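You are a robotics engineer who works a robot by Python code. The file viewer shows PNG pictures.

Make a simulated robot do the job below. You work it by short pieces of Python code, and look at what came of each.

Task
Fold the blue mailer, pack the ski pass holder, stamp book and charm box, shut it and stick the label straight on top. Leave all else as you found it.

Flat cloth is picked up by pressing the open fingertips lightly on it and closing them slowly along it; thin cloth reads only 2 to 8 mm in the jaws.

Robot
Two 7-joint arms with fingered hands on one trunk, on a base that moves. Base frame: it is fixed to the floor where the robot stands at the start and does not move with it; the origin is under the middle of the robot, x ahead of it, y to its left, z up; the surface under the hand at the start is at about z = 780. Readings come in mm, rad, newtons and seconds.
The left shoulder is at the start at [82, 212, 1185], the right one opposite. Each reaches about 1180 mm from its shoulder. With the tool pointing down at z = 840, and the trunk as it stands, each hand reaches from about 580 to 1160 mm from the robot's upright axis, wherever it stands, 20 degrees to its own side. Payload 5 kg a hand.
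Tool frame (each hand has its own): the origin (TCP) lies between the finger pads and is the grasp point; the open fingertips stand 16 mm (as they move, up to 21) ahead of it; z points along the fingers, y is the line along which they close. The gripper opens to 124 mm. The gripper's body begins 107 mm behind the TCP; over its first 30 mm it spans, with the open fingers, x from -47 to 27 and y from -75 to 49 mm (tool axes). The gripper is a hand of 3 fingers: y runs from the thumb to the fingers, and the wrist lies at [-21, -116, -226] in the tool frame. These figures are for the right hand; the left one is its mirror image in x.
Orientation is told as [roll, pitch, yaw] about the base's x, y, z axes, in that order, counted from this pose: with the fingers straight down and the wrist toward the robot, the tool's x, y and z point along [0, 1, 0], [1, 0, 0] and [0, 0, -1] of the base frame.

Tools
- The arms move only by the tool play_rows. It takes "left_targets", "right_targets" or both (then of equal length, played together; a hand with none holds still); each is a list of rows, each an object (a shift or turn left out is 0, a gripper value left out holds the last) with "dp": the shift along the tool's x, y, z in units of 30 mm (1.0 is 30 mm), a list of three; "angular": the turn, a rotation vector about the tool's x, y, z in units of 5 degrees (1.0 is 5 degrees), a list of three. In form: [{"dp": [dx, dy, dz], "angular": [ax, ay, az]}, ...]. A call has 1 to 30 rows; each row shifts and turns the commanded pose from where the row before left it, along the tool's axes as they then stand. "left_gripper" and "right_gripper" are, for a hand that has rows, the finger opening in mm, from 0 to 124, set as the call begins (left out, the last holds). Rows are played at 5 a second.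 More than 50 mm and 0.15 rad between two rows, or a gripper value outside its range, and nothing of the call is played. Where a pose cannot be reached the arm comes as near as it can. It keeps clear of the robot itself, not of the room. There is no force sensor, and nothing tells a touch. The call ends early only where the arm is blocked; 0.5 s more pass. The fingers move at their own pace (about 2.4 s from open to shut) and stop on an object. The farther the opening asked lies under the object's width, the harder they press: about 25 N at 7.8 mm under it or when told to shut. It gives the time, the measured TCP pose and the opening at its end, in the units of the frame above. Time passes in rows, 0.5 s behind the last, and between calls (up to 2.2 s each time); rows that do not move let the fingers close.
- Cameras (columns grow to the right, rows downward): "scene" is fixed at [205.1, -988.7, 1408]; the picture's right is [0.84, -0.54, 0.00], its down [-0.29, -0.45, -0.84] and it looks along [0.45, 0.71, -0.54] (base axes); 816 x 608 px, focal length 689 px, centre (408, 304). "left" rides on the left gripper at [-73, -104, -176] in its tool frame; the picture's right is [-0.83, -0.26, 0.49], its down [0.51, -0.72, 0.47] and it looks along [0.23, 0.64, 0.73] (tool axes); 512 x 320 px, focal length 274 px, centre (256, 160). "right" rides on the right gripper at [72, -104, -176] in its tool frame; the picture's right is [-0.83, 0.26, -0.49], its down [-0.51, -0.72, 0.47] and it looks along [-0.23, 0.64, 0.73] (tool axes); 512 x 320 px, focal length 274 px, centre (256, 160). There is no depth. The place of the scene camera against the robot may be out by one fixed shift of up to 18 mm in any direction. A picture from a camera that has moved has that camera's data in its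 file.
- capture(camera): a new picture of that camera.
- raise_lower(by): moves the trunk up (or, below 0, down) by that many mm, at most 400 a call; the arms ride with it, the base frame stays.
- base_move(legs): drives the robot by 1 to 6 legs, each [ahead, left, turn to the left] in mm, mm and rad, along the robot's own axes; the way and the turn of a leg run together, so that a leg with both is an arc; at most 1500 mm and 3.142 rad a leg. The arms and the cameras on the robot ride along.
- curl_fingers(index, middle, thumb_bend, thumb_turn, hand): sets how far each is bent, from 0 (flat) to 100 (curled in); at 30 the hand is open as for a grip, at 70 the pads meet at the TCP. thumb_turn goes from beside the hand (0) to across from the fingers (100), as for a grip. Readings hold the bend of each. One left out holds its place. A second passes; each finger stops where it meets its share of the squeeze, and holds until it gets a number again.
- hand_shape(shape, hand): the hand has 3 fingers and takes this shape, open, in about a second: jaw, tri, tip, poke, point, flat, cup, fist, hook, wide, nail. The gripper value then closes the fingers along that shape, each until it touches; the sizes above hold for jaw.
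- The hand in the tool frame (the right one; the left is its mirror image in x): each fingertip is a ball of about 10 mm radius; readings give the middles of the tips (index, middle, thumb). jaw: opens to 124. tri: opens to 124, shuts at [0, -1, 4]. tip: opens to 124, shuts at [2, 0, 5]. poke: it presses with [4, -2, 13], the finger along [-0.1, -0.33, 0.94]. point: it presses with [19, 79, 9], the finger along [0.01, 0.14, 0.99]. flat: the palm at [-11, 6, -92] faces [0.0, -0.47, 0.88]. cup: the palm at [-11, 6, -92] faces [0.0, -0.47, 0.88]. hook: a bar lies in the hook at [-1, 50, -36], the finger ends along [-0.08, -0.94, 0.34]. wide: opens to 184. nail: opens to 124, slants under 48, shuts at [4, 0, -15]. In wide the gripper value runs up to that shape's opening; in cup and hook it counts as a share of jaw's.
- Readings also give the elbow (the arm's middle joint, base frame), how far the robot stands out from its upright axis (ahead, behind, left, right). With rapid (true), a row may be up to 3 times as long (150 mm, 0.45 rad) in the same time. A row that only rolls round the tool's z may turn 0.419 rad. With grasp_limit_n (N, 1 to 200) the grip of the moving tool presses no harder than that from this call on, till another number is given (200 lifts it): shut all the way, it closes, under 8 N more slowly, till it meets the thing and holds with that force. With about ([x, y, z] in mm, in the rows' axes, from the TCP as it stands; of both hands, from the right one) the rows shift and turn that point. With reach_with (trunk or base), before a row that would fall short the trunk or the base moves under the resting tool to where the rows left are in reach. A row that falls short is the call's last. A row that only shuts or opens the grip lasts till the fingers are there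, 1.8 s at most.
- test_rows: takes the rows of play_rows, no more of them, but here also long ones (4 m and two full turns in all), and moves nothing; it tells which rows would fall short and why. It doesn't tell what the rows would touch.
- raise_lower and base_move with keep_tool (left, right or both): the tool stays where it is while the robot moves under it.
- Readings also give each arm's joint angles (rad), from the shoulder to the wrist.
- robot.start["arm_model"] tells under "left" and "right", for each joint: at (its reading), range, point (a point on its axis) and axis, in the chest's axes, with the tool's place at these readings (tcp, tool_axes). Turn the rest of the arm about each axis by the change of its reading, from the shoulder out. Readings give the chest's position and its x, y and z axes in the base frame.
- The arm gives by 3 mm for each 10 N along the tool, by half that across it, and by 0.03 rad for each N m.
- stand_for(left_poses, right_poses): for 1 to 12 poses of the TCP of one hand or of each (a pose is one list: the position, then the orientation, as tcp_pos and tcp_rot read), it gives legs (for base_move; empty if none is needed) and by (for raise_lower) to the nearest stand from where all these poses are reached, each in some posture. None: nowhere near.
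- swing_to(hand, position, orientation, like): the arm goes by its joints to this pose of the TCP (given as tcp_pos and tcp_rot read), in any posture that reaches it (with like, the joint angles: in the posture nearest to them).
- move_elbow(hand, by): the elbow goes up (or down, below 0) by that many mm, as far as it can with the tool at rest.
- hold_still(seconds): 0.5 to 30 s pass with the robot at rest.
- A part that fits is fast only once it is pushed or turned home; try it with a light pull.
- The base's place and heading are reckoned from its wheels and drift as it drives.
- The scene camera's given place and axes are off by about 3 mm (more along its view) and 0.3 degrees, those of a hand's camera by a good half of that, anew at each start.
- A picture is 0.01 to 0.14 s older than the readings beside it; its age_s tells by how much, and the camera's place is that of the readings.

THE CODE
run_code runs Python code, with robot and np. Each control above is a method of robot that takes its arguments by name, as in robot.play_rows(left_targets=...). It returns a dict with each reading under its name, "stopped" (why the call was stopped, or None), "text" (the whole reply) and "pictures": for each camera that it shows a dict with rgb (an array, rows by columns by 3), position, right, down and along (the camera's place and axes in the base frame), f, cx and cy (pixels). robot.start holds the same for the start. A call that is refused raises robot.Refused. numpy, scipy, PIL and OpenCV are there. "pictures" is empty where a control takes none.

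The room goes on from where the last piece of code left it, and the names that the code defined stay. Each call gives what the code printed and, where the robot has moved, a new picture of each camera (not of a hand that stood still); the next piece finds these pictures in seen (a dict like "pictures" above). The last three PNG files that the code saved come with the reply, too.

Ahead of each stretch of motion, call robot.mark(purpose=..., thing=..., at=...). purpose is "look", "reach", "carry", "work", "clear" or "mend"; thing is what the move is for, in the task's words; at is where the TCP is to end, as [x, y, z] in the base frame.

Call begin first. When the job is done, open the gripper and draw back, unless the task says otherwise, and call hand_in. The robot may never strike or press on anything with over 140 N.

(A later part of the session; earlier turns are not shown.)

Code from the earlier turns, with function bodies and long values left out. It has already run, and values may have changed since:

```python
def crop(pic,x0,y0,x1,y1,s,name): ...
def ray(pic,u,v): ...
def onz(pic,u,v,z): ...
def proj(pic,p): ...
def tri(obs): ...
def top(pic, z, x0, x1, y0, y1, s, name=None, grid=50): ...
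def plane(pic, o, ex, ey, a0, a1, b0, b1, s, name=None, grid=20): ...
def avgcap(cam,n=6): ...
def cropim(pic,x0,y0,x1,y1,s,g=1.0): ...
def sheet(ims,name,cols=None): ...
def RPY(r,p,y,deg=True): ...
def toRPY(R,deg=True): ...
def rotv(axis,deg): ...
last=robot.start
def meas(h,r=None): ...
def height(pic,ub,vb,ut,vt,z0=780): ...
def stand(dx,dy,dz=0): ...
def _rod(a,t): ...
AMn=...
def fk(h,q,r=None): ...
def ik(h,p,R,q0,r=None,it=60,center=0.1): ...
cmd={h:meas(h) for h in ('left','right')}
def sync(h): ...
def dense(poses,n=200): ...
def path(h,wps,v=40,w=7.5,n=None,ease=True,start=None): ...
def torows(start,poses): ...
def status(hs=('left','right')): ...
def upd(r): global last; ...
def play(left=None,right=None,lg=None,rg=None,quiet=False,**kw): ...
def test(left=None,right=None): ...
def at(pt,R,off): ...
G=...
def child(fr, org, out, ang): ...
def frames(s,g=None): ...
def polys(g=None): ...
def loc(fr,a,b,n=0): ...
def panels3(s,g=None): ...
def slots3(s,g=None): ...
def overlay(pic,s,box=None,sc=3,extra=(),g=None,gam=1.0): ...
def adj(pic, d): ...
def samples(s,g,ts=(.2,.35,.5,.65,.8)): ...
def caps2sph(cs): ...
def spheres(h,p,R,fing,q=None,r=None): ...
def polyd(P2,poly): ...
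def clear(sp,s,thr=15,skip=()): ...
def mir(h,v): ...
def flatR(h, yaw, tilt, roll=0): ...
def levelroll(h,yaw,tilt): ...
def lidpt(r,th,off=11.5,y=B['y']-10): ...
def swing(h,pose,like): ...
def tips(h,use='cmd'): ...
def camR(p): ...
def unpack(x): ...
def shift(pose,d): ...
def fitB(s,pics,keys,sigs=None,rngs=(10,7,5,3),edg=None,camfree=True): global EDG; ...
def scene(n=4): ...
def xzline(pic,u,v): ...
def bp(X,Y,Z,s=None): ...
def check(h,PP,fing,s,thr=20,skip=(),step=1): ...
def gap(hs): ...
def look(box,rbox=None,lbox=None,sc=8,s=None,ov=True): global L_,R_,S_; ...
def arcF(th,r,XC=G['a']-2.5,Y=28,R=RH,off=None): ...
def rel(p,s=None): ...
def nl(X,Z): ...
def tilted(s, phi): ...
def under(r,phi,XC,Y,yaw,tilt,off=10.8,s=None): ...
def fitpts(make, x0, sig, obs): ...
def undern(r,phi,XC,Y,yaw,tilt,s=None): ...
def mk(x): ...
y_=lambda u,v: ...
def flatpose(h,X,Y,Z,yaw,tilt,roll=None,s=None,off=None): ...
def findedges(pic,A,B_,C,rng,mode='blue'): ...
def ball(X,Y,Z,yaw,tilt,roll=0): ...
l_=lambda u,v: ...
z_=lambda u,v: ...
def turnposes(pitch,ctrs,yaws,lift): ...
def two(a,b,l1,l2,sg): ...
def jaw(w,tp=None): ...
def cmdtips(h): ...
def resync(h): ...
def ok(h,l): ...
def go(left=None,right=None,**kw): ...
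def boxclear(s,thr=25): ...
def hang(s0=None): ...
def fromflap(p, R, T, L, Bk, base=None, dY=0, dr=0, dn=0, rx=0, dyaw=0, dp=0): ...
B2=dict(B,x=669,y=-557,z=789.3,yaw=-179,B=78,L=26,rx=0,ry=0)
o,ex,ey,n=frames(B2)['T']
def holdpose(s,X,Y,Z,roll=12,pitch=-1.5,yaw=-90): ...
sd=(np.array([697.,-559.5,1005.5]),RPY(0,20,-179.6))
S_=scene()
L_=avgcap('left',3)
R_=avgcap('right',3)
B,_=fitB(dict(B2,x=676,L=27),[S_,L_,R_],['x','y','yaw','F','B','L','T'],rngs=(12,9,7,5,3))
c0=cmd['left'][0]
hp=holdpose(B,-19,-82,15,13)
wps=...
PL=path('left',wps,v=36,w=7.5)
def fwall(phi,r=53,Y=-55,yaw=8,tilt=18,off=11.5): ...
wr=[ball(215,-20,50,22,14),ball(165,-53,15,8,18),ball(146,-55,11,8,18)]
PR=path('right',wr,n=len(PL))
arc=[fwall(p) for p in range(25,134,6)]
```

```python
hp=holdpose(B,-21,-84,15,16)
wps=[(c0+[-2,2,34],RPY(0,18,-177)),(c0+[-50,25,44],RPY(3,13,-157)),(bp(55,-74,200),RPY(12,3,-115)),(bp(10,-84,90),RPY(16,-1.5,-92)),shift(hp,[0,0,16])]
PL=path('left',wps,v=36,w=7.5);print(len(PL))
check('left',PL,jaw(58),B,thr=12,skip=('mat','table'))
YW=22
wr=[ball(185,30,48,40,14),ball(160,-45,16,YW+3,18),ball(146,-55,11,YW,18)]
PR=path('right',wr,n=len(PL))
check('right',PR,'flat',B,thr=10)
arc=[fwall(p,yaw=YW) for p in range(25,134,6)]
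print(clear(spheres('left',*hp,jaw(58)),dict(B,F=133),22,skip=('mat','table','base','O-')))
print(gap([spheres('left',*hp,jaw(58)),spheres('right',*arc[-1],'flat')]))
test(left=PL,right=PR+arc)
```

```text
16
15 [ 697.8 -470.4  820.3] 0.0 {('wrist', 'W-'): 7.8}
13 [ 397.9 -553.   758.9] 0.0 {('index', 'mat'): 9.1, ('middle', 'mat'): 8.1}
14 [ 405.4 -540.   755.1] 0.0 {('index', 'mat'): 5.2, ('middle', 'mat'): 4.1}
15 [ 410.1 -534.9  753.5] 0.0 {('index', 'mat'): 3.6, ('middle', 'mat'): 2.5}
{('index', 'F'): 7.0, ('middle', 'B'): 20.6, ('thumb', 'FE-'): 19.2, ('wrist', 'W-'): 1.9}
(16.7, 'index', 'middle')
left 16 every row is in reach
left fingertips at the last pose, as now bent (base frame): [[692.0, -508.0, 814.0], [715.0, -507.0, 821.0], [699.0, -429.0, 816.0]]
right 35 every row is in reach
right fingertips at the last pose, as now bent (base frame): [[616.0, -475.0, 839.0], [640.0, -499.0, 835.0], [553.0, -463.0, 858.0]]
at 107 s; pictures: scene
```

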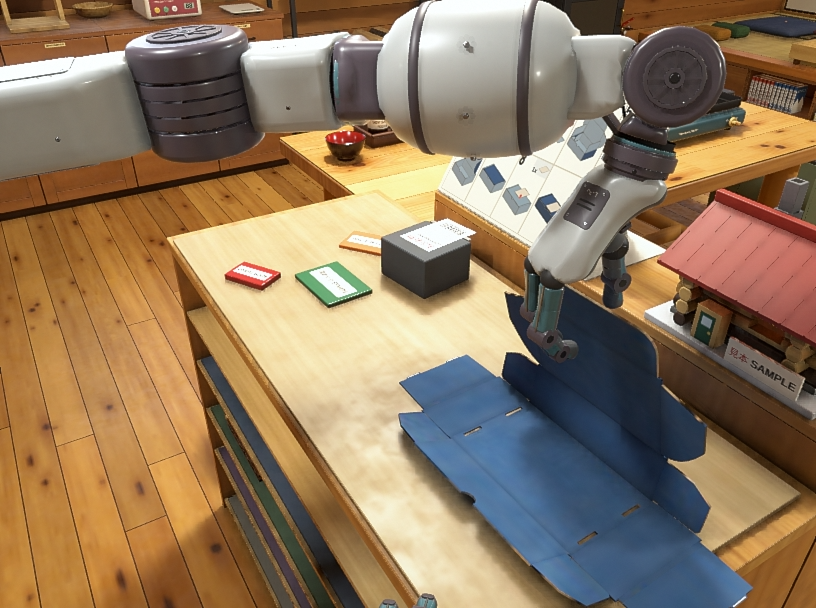

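```python
wr[-1]=ball(146,-55,12,YW,18);PR=path('right',wr,n=len(PL))
robot.mark(purpose='reach',thing='blue mailer (base and front wall)',at=[float(v) for v in hp[0]])
go(left=PL,right=PR)
look((350,250,750,608),(0,0,400,250),(150,50,512,320))
```

```text
left tcp [ 701.  -468.9  820.2] rpy [ 16.1  -1.9 -89.8] | off cmd [ 3.2  1.5 -0.1] [-0.4 -0.1  0.2] | open 56.7 jaw [52.0, 51.0, 53.0, 100.0]
   tips [[-8.1, 38.4, 4.8], [16.0, 39.0, 5.1], [-0.2, -41.2, 3.2]] -> [[694.7, -507.5, 814.6], [717.9, -507.8, 821.0], [701.6, -427.8, 815.7]] q [1.901, 0.429, -1.555, 1.372, 1.656, -0.773, -0.827] elbow [378.1, -8.4, 1095.0]
right tcp [ 409.2 -534.2  752.8] rpy [ 0.1 -9.8 22.5] | off cmd [-0.9  0.7 -1.7] [0.  0.2 0.5] | open 0.3 flat [0.0, 0.0, 70.0, 0.0]
   tips [[16.6, 119.6, -29.7], [-15.1, 131.1, -24.3], [51.1, 68.6, -57.7]] -> [[507.1, -475.8, 802.5], [530.6, -500.4, 799.0], [443.1, -465.0, 821.4]] q [0.553, 0.717, -0.403, 2.374, 0.389, -1.199, 0.426] elbow [-29.1, -902.1, 818.1]
at 110 s; pictures: scene, right, left, a.png, b.png, c.png
```

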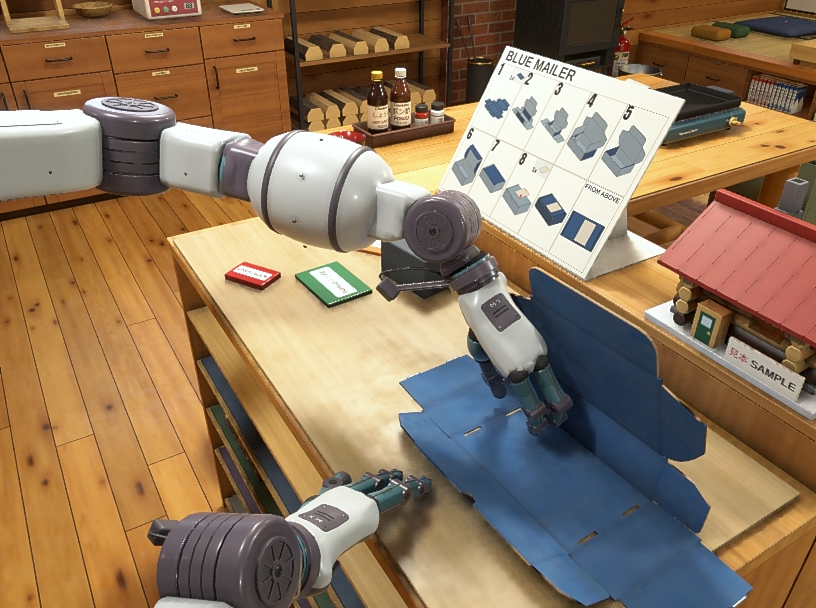

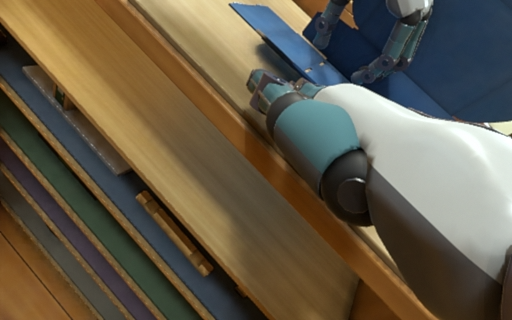

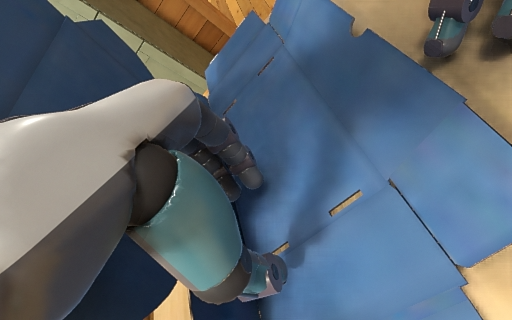

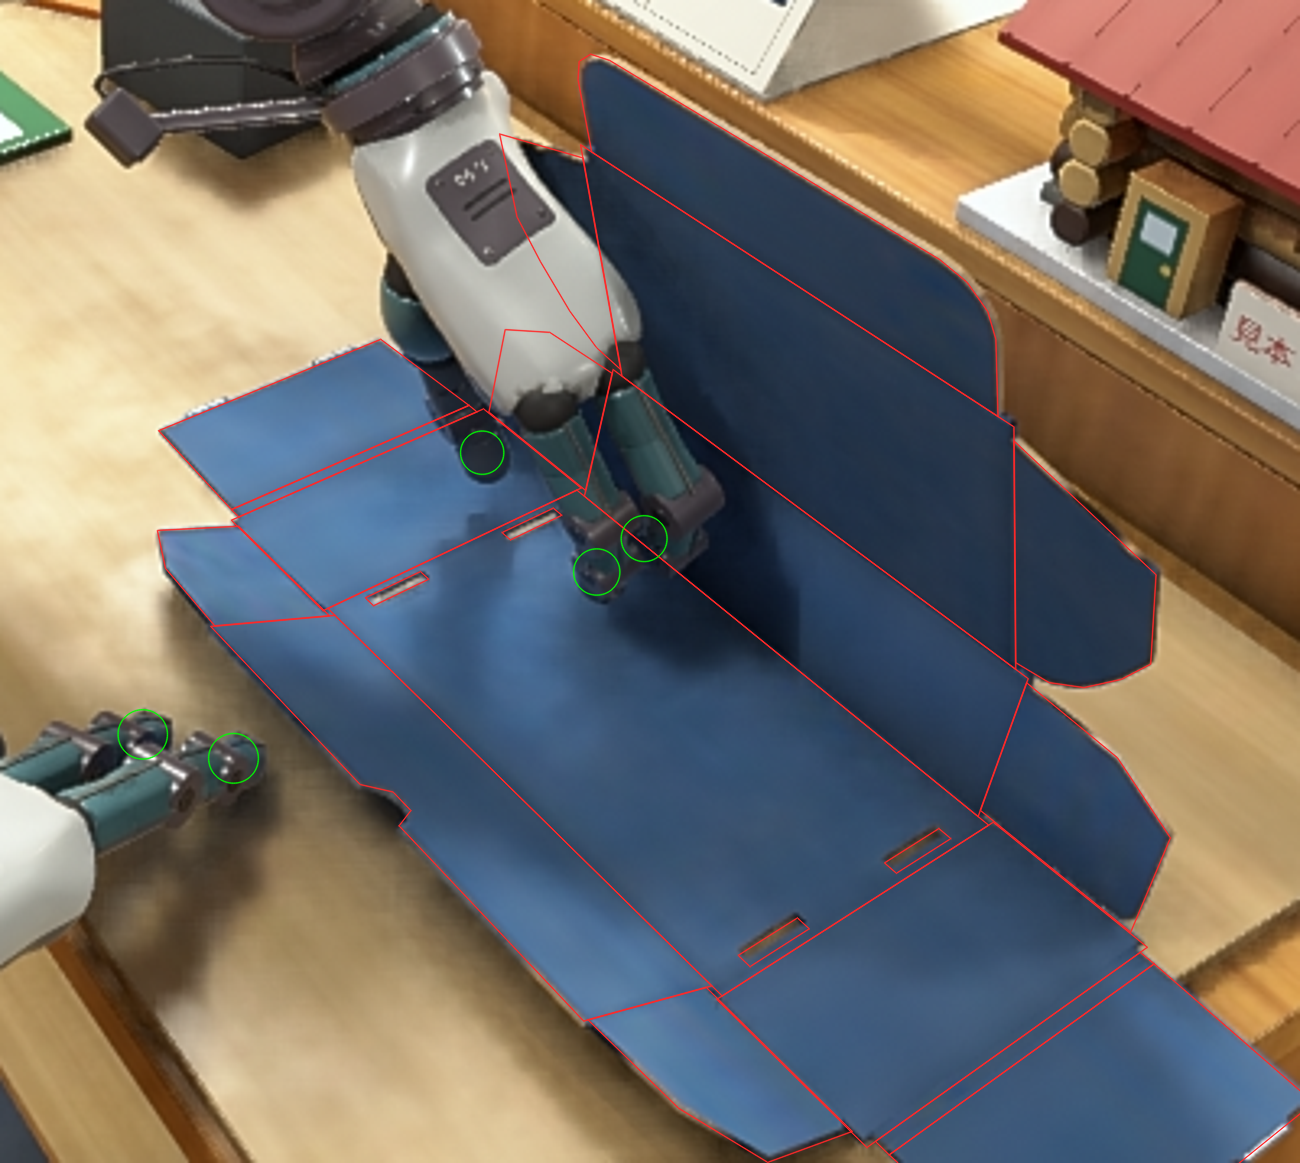

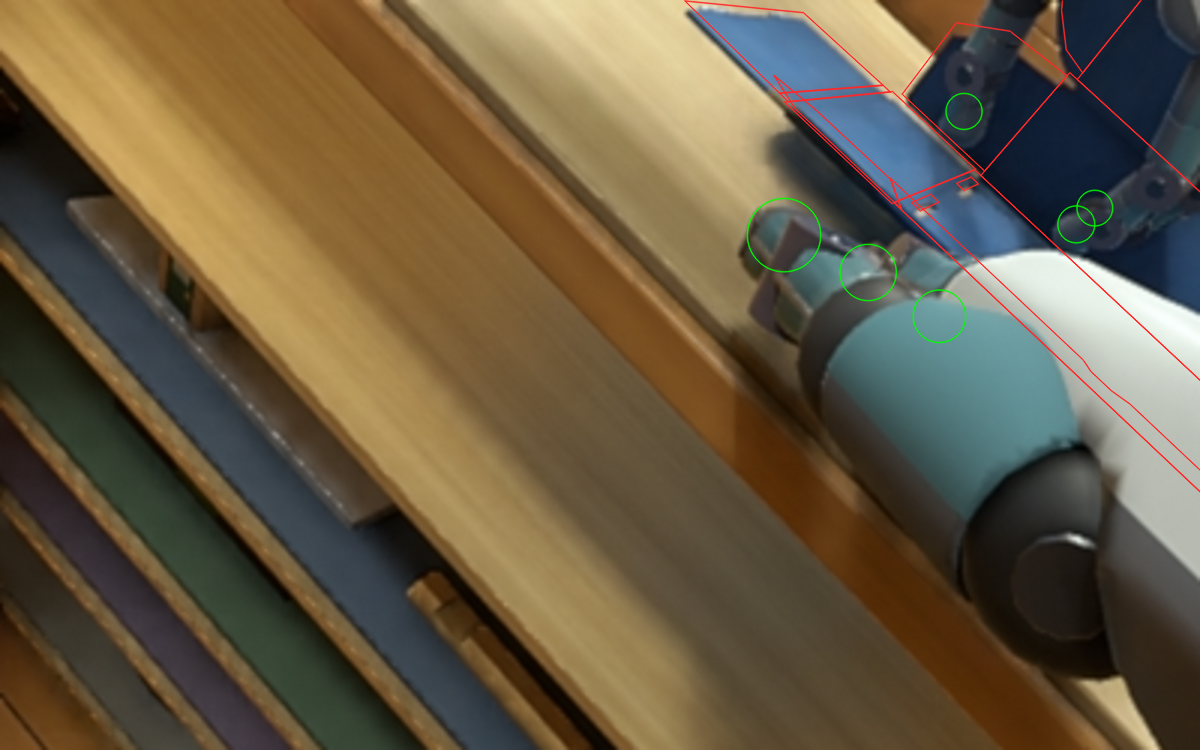

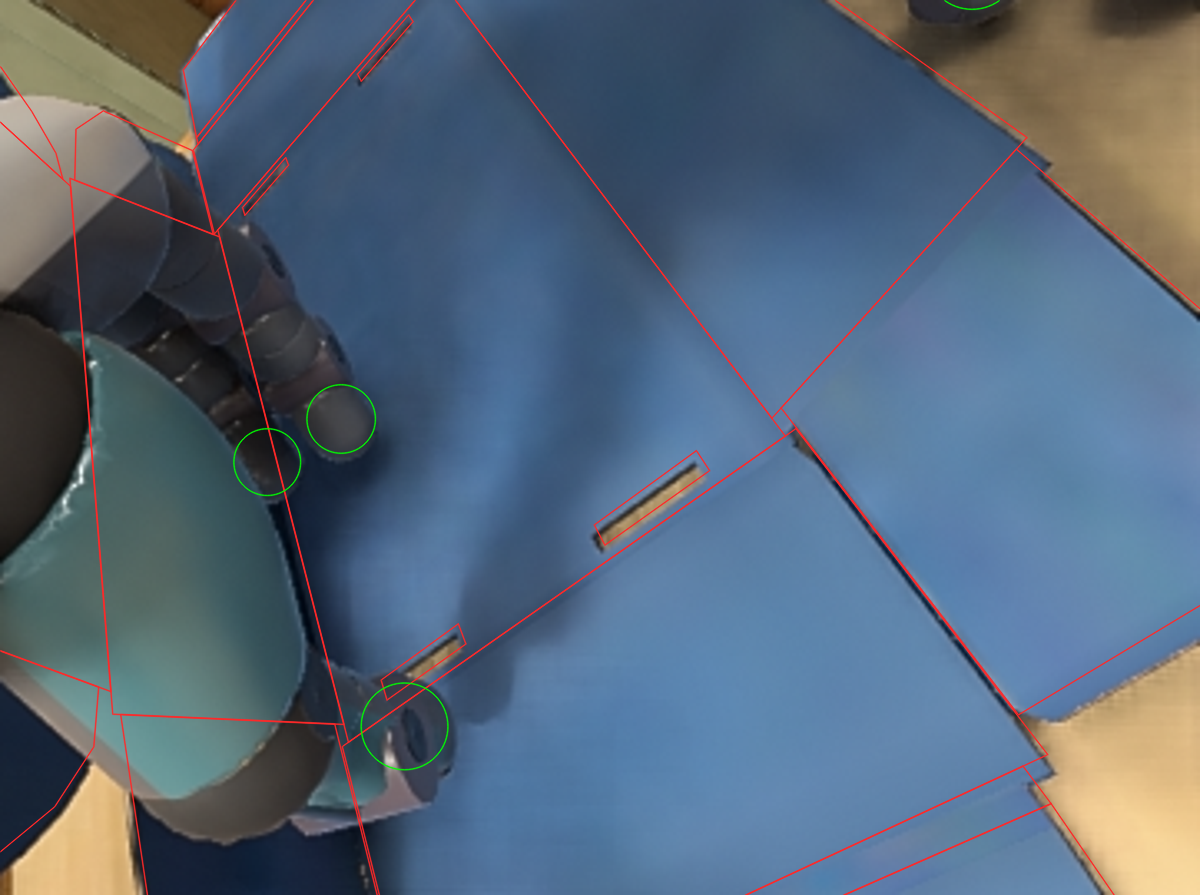

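```python
hd=shift(hp,[-3,0,-7])
PL=path('left',[shift(hp,[-3,0,4]),hd],n=4)
PR=path('right',[ball(120,-55,12,YW,18)],n=4)
go(left=PL,right=PR)
look((350,300,650,560),None,(256,0,512,200))
```

```text
left tcp [ 697.2 -469.1  809. ] rpy [ 16.6  -1.9 -89.5] | off cmd [ 2.4  1.3 11.7] [-0.4 -0.6  0.5] | open 57.6 jaw [52.0, 51.0, 51.0, 100.0]
   tips [[-8.1, 38.4, 4.8], [16.0, 39.0, 5.1], [0.9, -40.6, 4.1]] -> [[691.2, -507.8, 803.4], [714.3, -507.9, 810.0], [698.9, -428.6, 804.0]] q [1.883, 0.431, -1.557, 1.382, 1.627, -0.756, -0.81] elbow [370.6, -10.5, 1082.7]
right tcp [ 437.6 -532.8  753.6] rpy [ 0.1 -9.9 22.5] | off cmd [ 1.5  1.6 -0.9] [0.  0.1 0.5] | open 0.3 flat [0.0, 0.0, 70.0, 0.0]
   tips [[16.6, 119.6, -29.7], [-14.6, 132.2, -24.3], [51.1, 68.6, -57.7]] -> [[535.4, -474.4, 803.5], [559.7, -498.2, 800.3], [471.4, -463.6, 822.3]] q [0.614, 0.696, -0.415, 2.316, 0.417, -1.201, 0.401] elbow [-6.4, -895.9, 810.2]
at 112 s; pictures: scene, right, left, a.png, c.png
```

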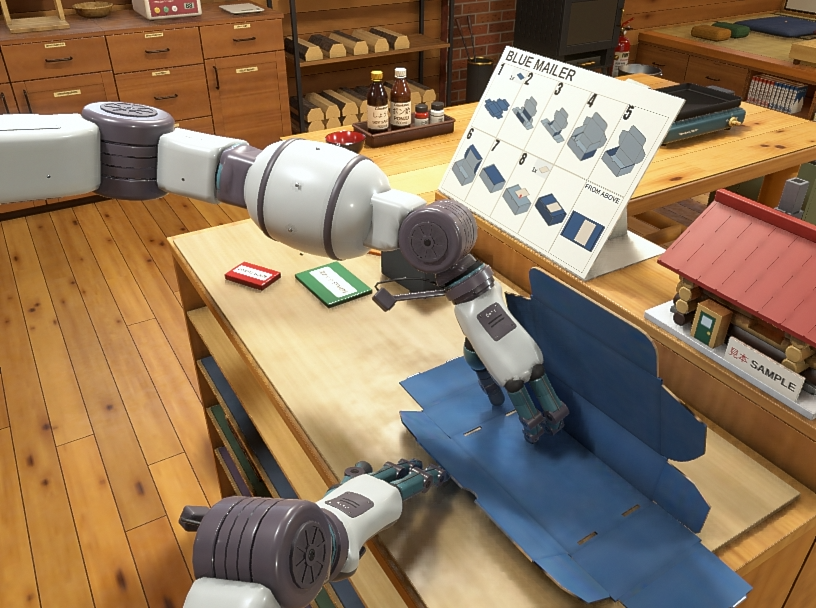

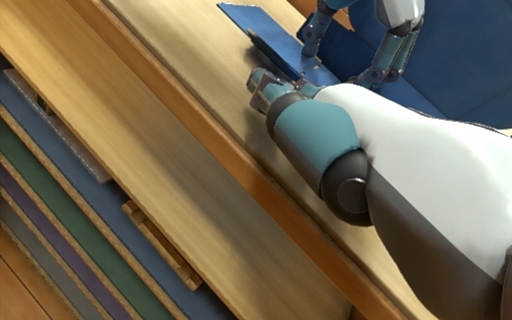

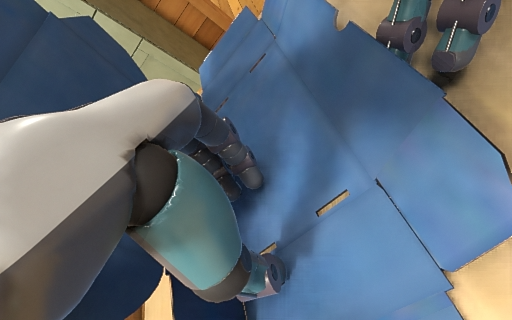

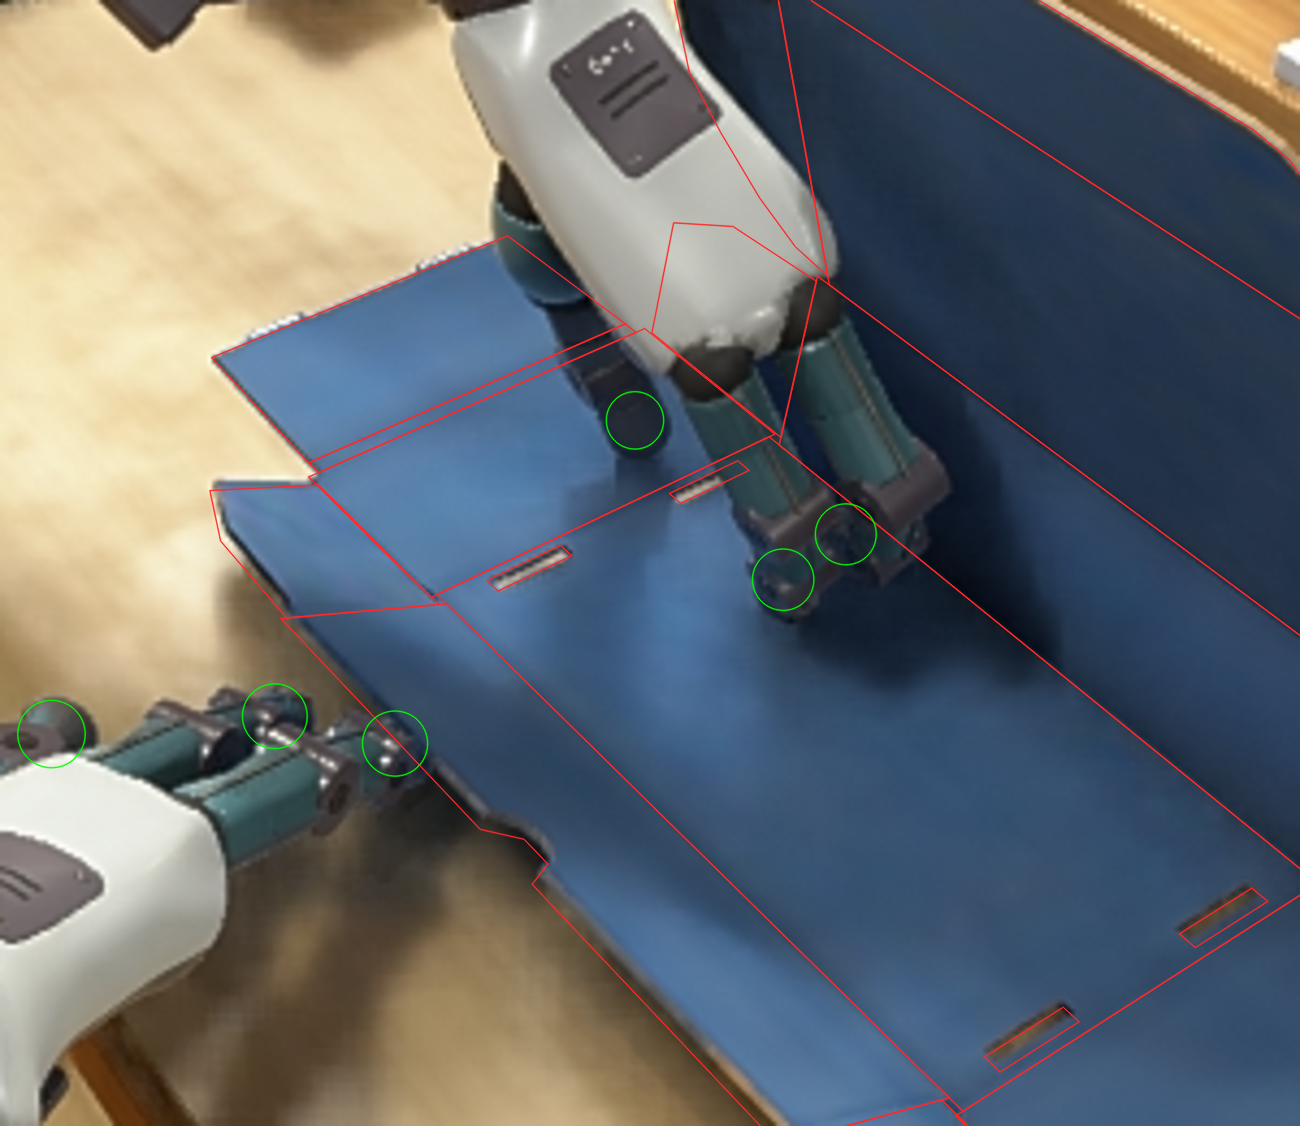

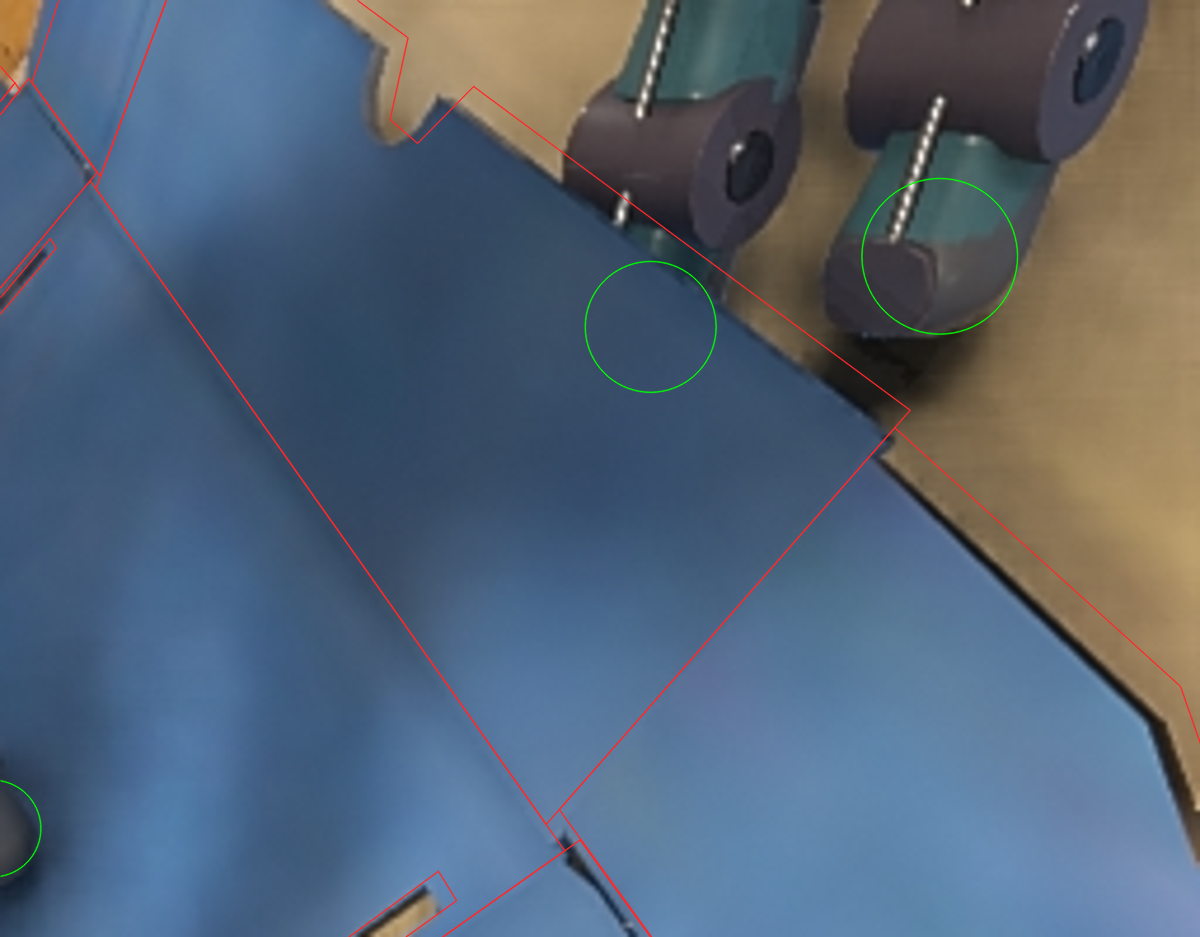

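```python
arc=[fwall(p,yaw=YW) for p in np.linspace(27,128,30)]
PR=path('right',arc,v=9,w=7.5);print(len(PR))
robot.mark(purpose='work',thing='blue mailer front wall',at=[float(v) for v in PR[-1][0]])
go(left=[shift(hd,[0,0,1.5]),shift(hd,[0,0,3])],right=PR)
S_=scene();L_=avgcap('left',3)
Bf,_=fitB(dict(B,F=128),[S_,L_],['x','y','yaw','F','B','L'],sigs=dict(x=4,y=4,yaw=2),rngs=(8,6,4,3))
look((350,250,750,608),None,(150,0,512,320),s=Bf)
```

```text
12
left tcp [ 695.6 -470.   809.6] rpy [ 16.5  -1.9 -89.8] | off cmd [0.8 0.4 9.3] [-0.4 -0.5  0.2] | open 58.3 jaw [51.0, 51.0, 50.0, 100.0]
   tips [[-7.4, 38.7, 5.3], [16.0, 39.0, 5.1], [0.3, -40.4, 3.8]] -> [[690.2, -508.9, 803.7], [712.5, -508.9, 810.5], [696.8, -429.7, 804.7]] q [1.89, 0.433, -1.567, 1.382, 1.644, -0.75, -0.822] elbow [372.9, -9.6, 1085.9]
right tcp [ 514.3 -530.2  791.5] rpy [  0.  -10.4  22.5] | off cmd [0.2 2.7 0.2] [ 0.1 -0.3  0.5] | open 0.3 flat [0.0, 0.0, 70.0, 0.0]
   tips [[16.6, 119.6, -29.7], [-15.2, 134.0, -28.3], [51.1, 68.6, -57.7]] -> [[611.7, -471.9, 842.2], [637.2, -495.7, 843.5], [547.5, -461.1, 860.6]] q [0.81, 0.642, -0.431, 2.192, 0.508, -1.257, 0.349] elbow [71.5, -873.1, 814.5]
fit [96, 47] rms 0.44 {'x': 678.0, 'y': -555.0, 'yaw': -179.0, 'F': 121.6, 'B': 81.9, 'L': 25.0}
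at 115 s; pictures: scene, right, a.png, c.png
```

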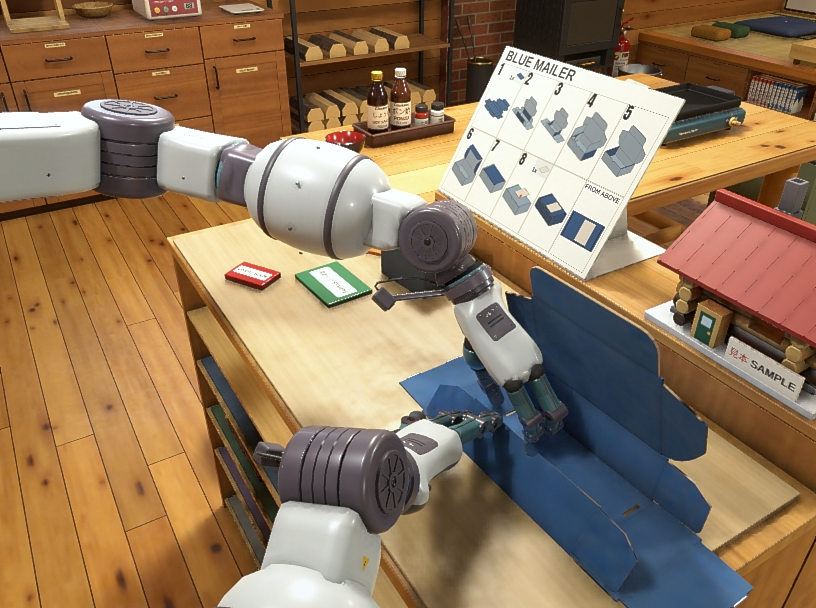

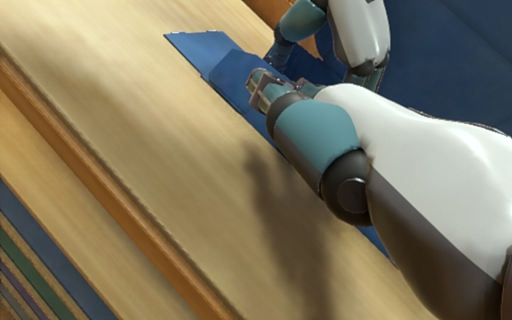

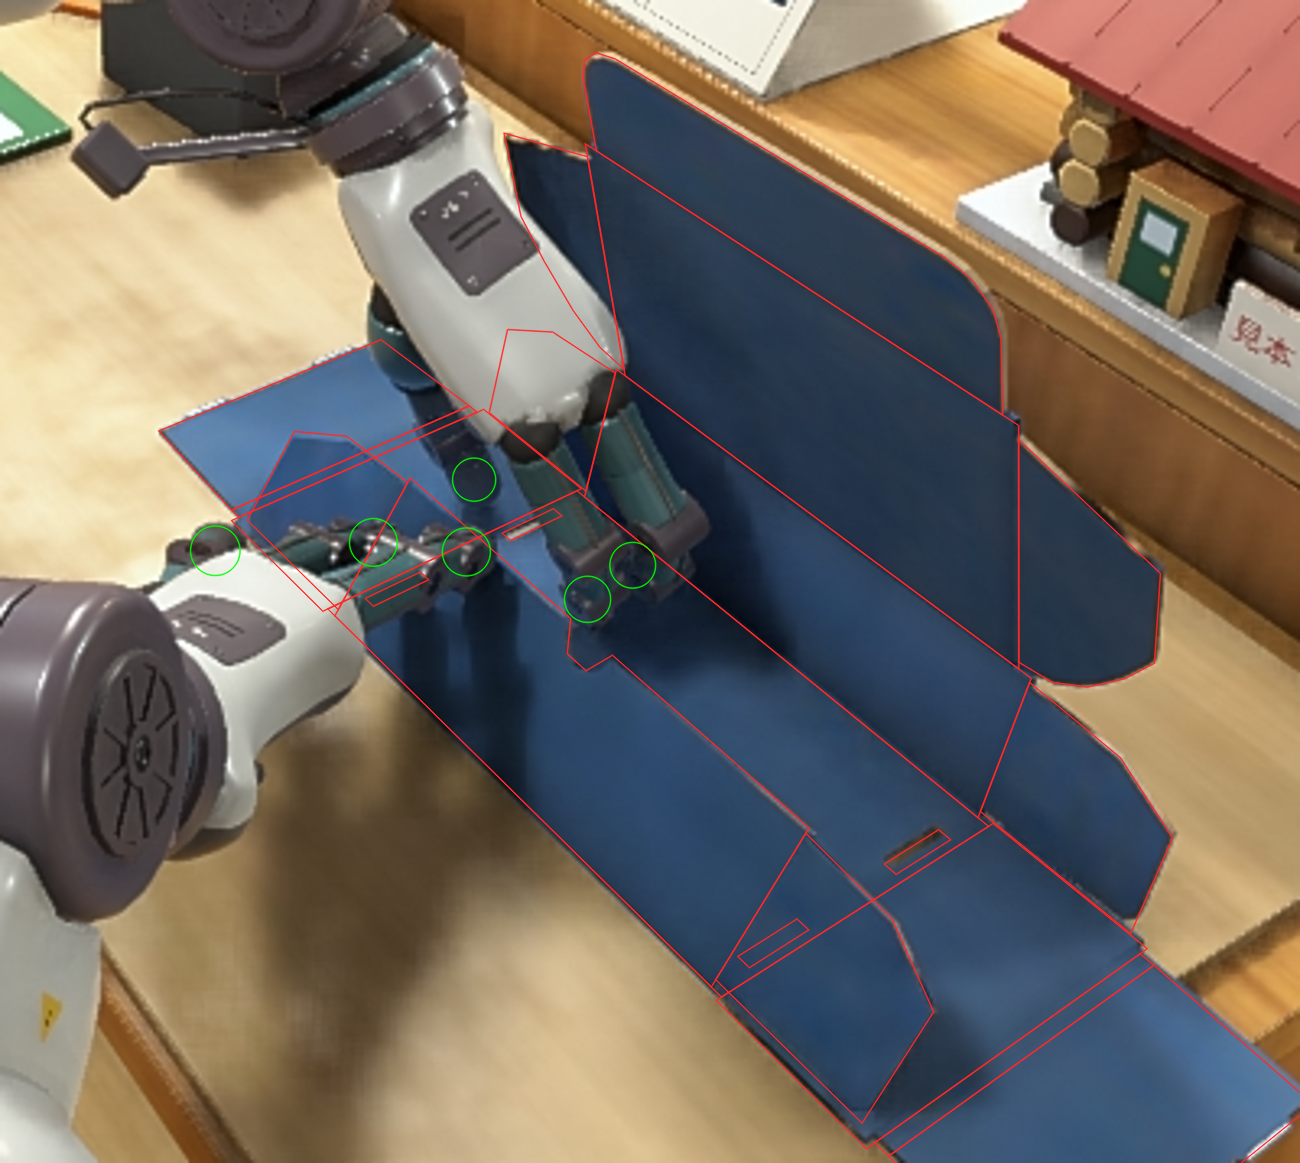

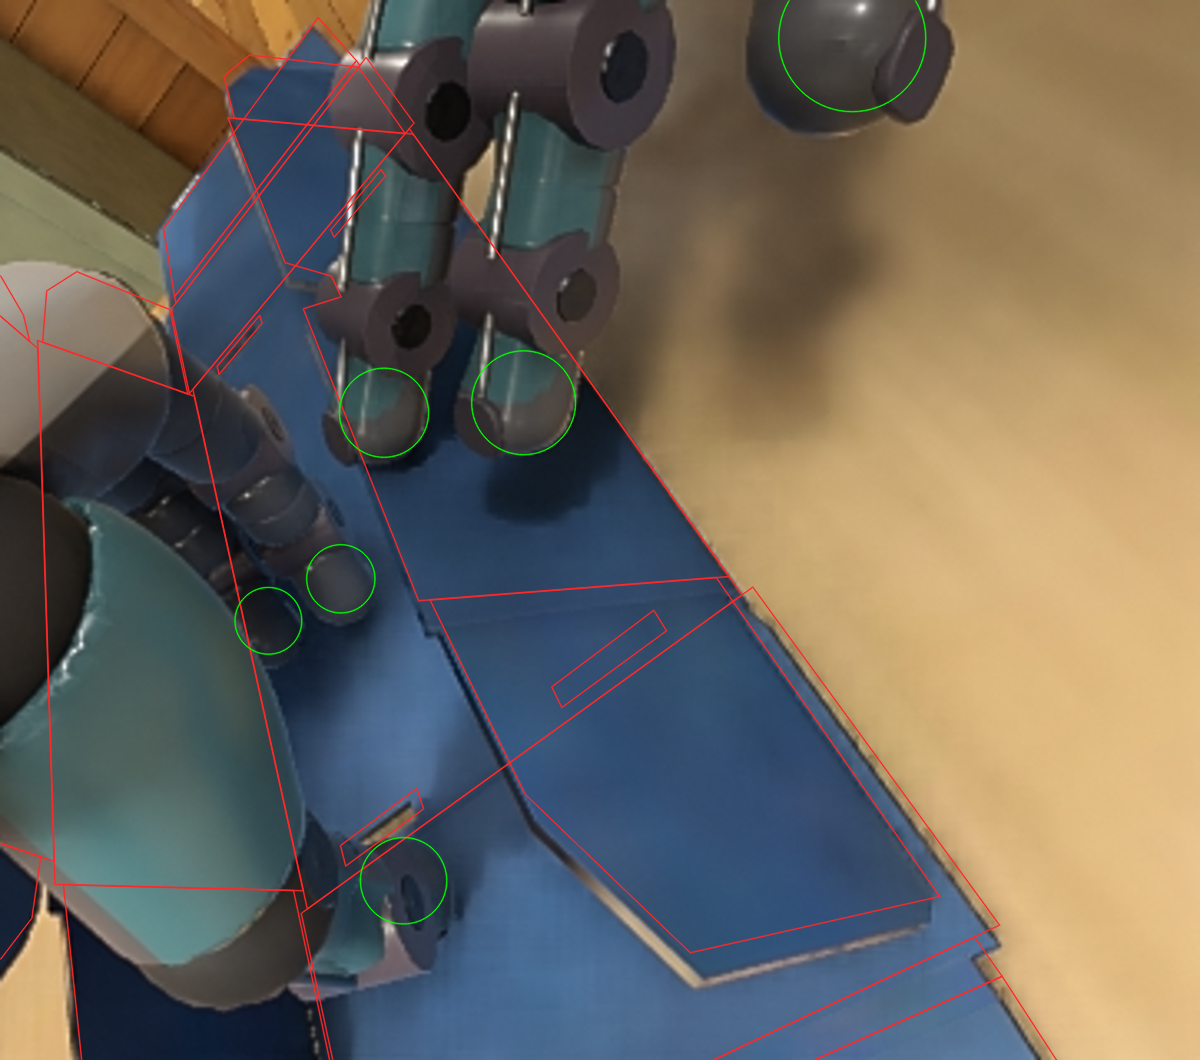

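```python
PR=path('right',[fwall(135,51,yaw=YW),fwall(142,49.5,yaw=YW)],n=3)
go(right=PR)
S_=scene();L_=avgcap('left',3)
Bf,_=fitB(dict(Bf,F=134),[S_,L_],['x','y','yaw','F','B','L'],sigs=dict(x=4,y=4,yaw=2),rngs=(8,6,4,3))
look((400,330,700,580),None,(150,0,512,320),s=Bf)
```

```text
right tcp [ 522.2 -532.1  784. ] rpy [ -0.1 -10.9  22.6] | off cmd [-0.2  0.7  2. ] [ 0.2 -0.9  0.6] | open 0.3 flat [0.0, 0.0, 70.0, 0.0]
   tips [[16.6, 119.6, -29.7], [-15.2, 134.0, -28.3], [51.1, 68.6, -57.7]] -> [[619.0, -473.7, 835.7], [644.5, -497.5, 837.1], [554.6, -463.1, 853.5]] q [0.808, 0.637, -0.436, 2.164, 0.499, -1.227, 0.335] elbow [69.1, -872.3, 813.5]
fit [93, 46] rms 0.34 {'x': 678.9, 'y': -555.2, 'yaw': -178.7, 'F': 136.5, 'B': 83.8, 'L': 23.0}
at 116 s; pictures: scene, right, a.png, c.png
```

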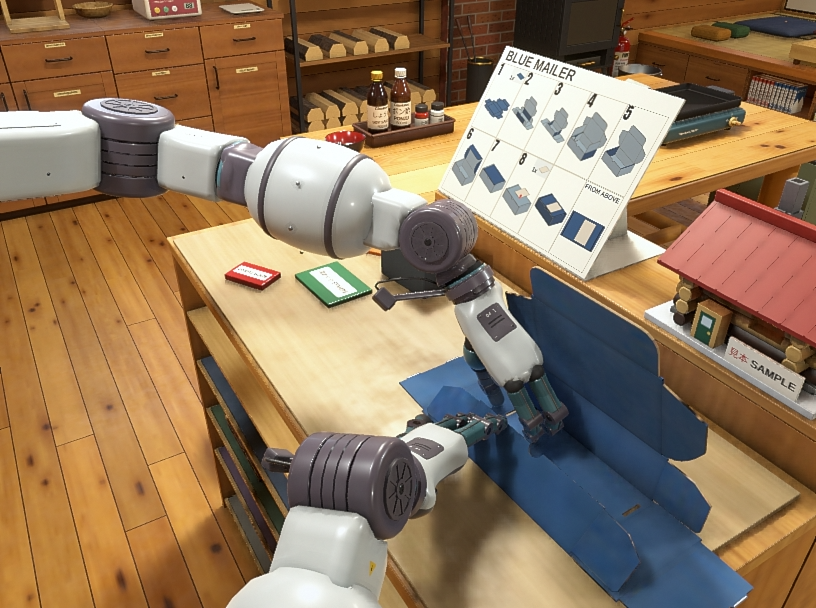

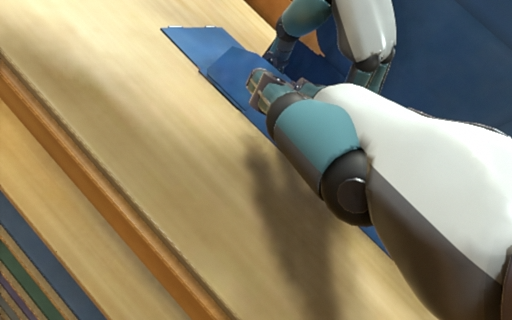

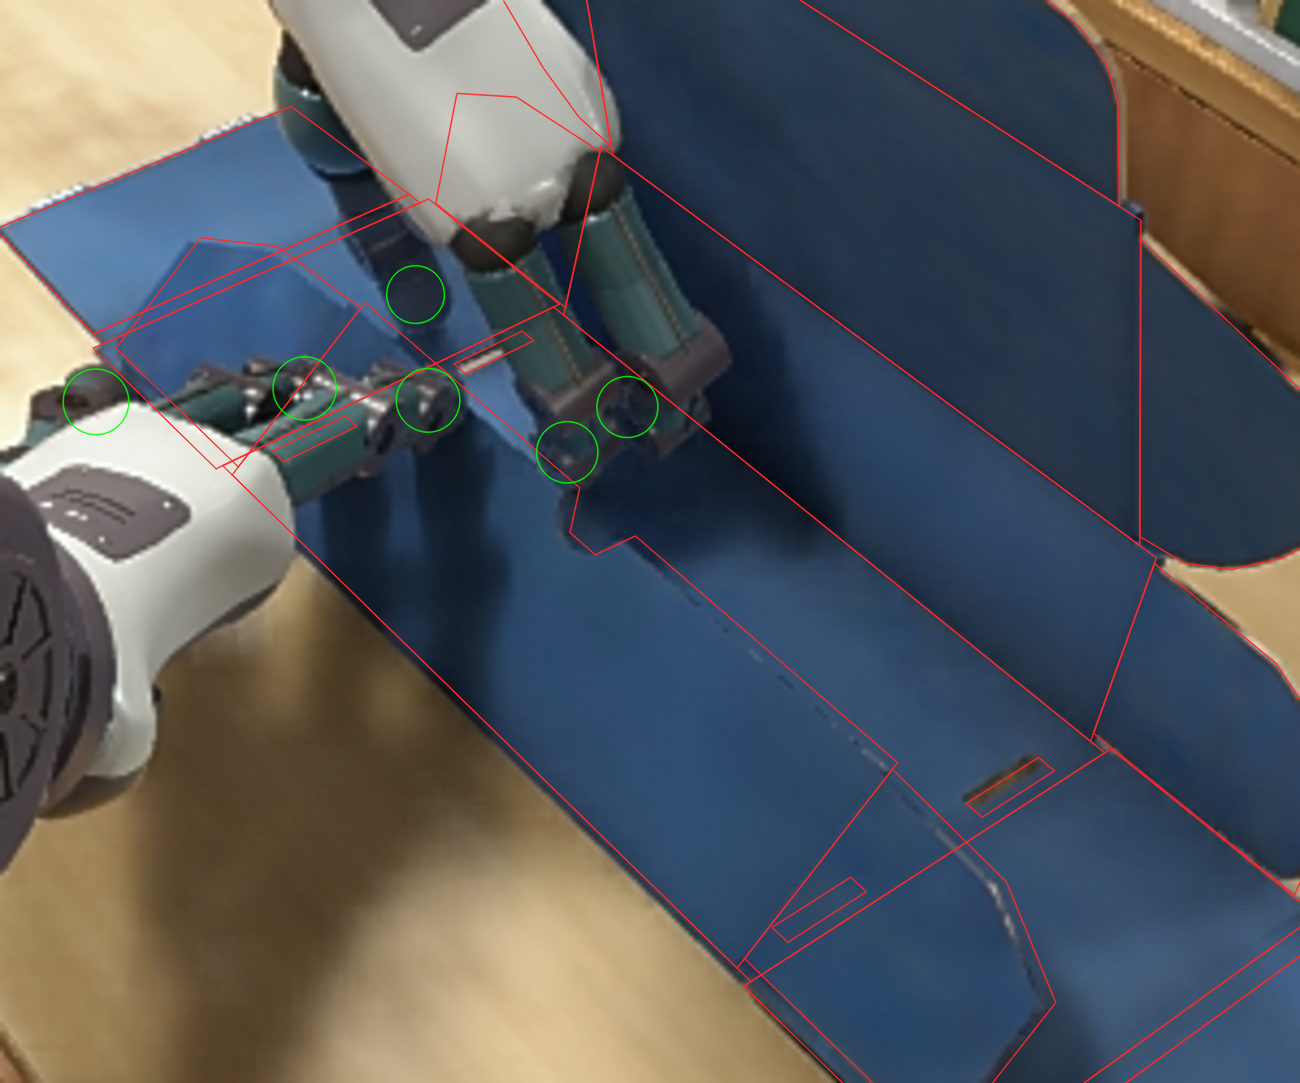

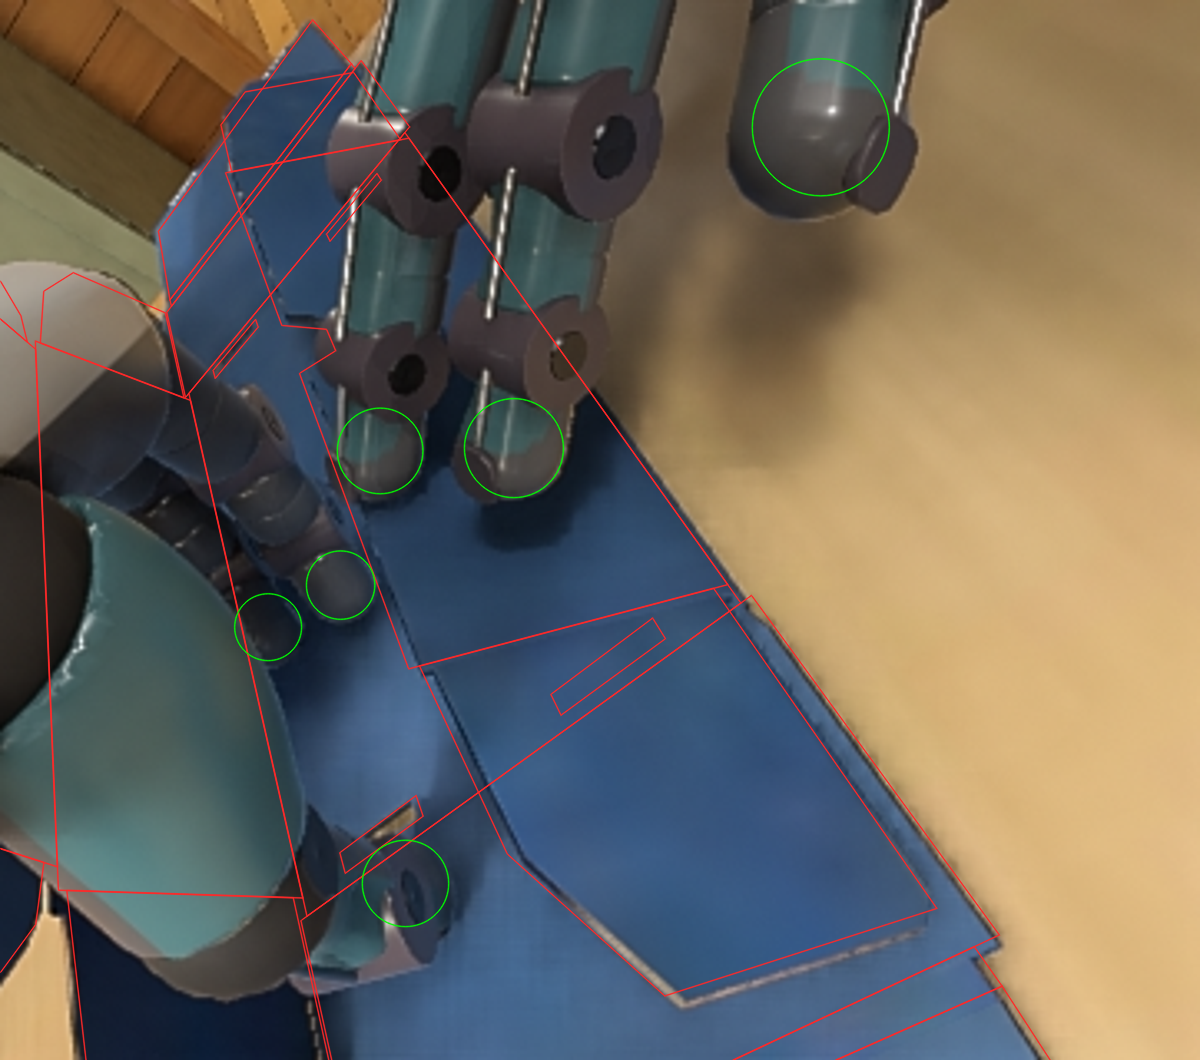

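```python
upd(robot.hold_still(seconds=14));status()
def earR(h,tilt,s=None,pitch=0):
    s=s or B;return RPY((90-tilt)*(1 if h=='right' else -1),pitch,s['yaw']+180)
def earpose(h,X,Y,Z,tilt=22,s=None):
    return (bp(X,Y*(1 if h=='right' else -1),Z,s),earR(h,tilt,s))
Be=dict(B,F=80)
for h in('left','right'):
    for Y in (190,135,80):
        ps=earpose(h,0,Y,30)
        q,e=ik(h,*ps,last[h+'_joint angles']);print(h,Y,q.round(2),round(e,1),fk(h,q)[2][3].round())
print(AMn['right']['rg'].T)
```

```text
left tcp [ 695.4 -469.8  809.7] rpy [ 16.6  -1.7 -89.8] | off cmd [0.6 0.6 9.4] [-0.2 -0.6  0.2] | open 57.0 jaw [51.0, 51.0, 53.0, 100.0]
   tips [[-8.3, 38.0, 4.9], [16.0, 39.0, 5.1], [-0.4, -39.5, 3.9]] -> [[689.0, -508.0, 803.7], [712.3, -508.7, 810.5], [696.0, -430.4, 804.7]] q [1.892, 0.431, -1.571, 1.382, 1.641, -0.752, -0.815] elbow [373.2, -9.4, 1086.1]
right tcp [ 522.2 -532.3  784. ] rpy [ -0.1 -10.9  22.6] | off cmd [-0.2  0.5  2. ] [ 0.2 -0.9  0.6] | open 0.3 flat [0.0, 0.0, 70.0, 0.0]
   tips [[16.6, 119.6, -29.7], [-15.0, 131.1, -24.1], [51.1, 68.6, -57.7]] -> [[619.1, -474.0, 835.7], [642.6, -498.4, 832.5], [554.7, -463.3, 853.5]] q [0.806, 0.637, -0.436, 2.164, 0.497, -1.227, 0.337] elbow [69.1, -872.3, 813.5]
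left 190 [ 1.3  0.7 -1.   1.6  1.5 -0.3  0.8] 0.0 [207. 121. 924.]
left 135 [ 1.9  0.7 -1.9  1.6  2.   0.2  0.7] 0.0 [ 306.  107. 1076.]
left 80 [ 1.9  0.6 -1.9  1.6  2.2  0.2  0.6] 0.0 [ 339.   64. 1093.]
right 190 [ 1.   0.6  0.   1.2  1.6 -1.2  0.1] 0.0 [ 144. -852.  838.]
right 135 [ 1.   0.5 -0.   1.3  1.6 -1.1  0.2] 0.0 [ 136. -838.  823.]
right 80 [ 0.9  0.5 -0.1  1.4  1.6 -1.1  0.2] 0.0 [ 132. -825.  812.]
[[-1.2 -0.4 -2.6  0.  -2.9 -2.  -3. ]
 [ 3.   2.6  2.6  2.5  2.9  2.   3. ]]
at 130 s; pictures: scene
```

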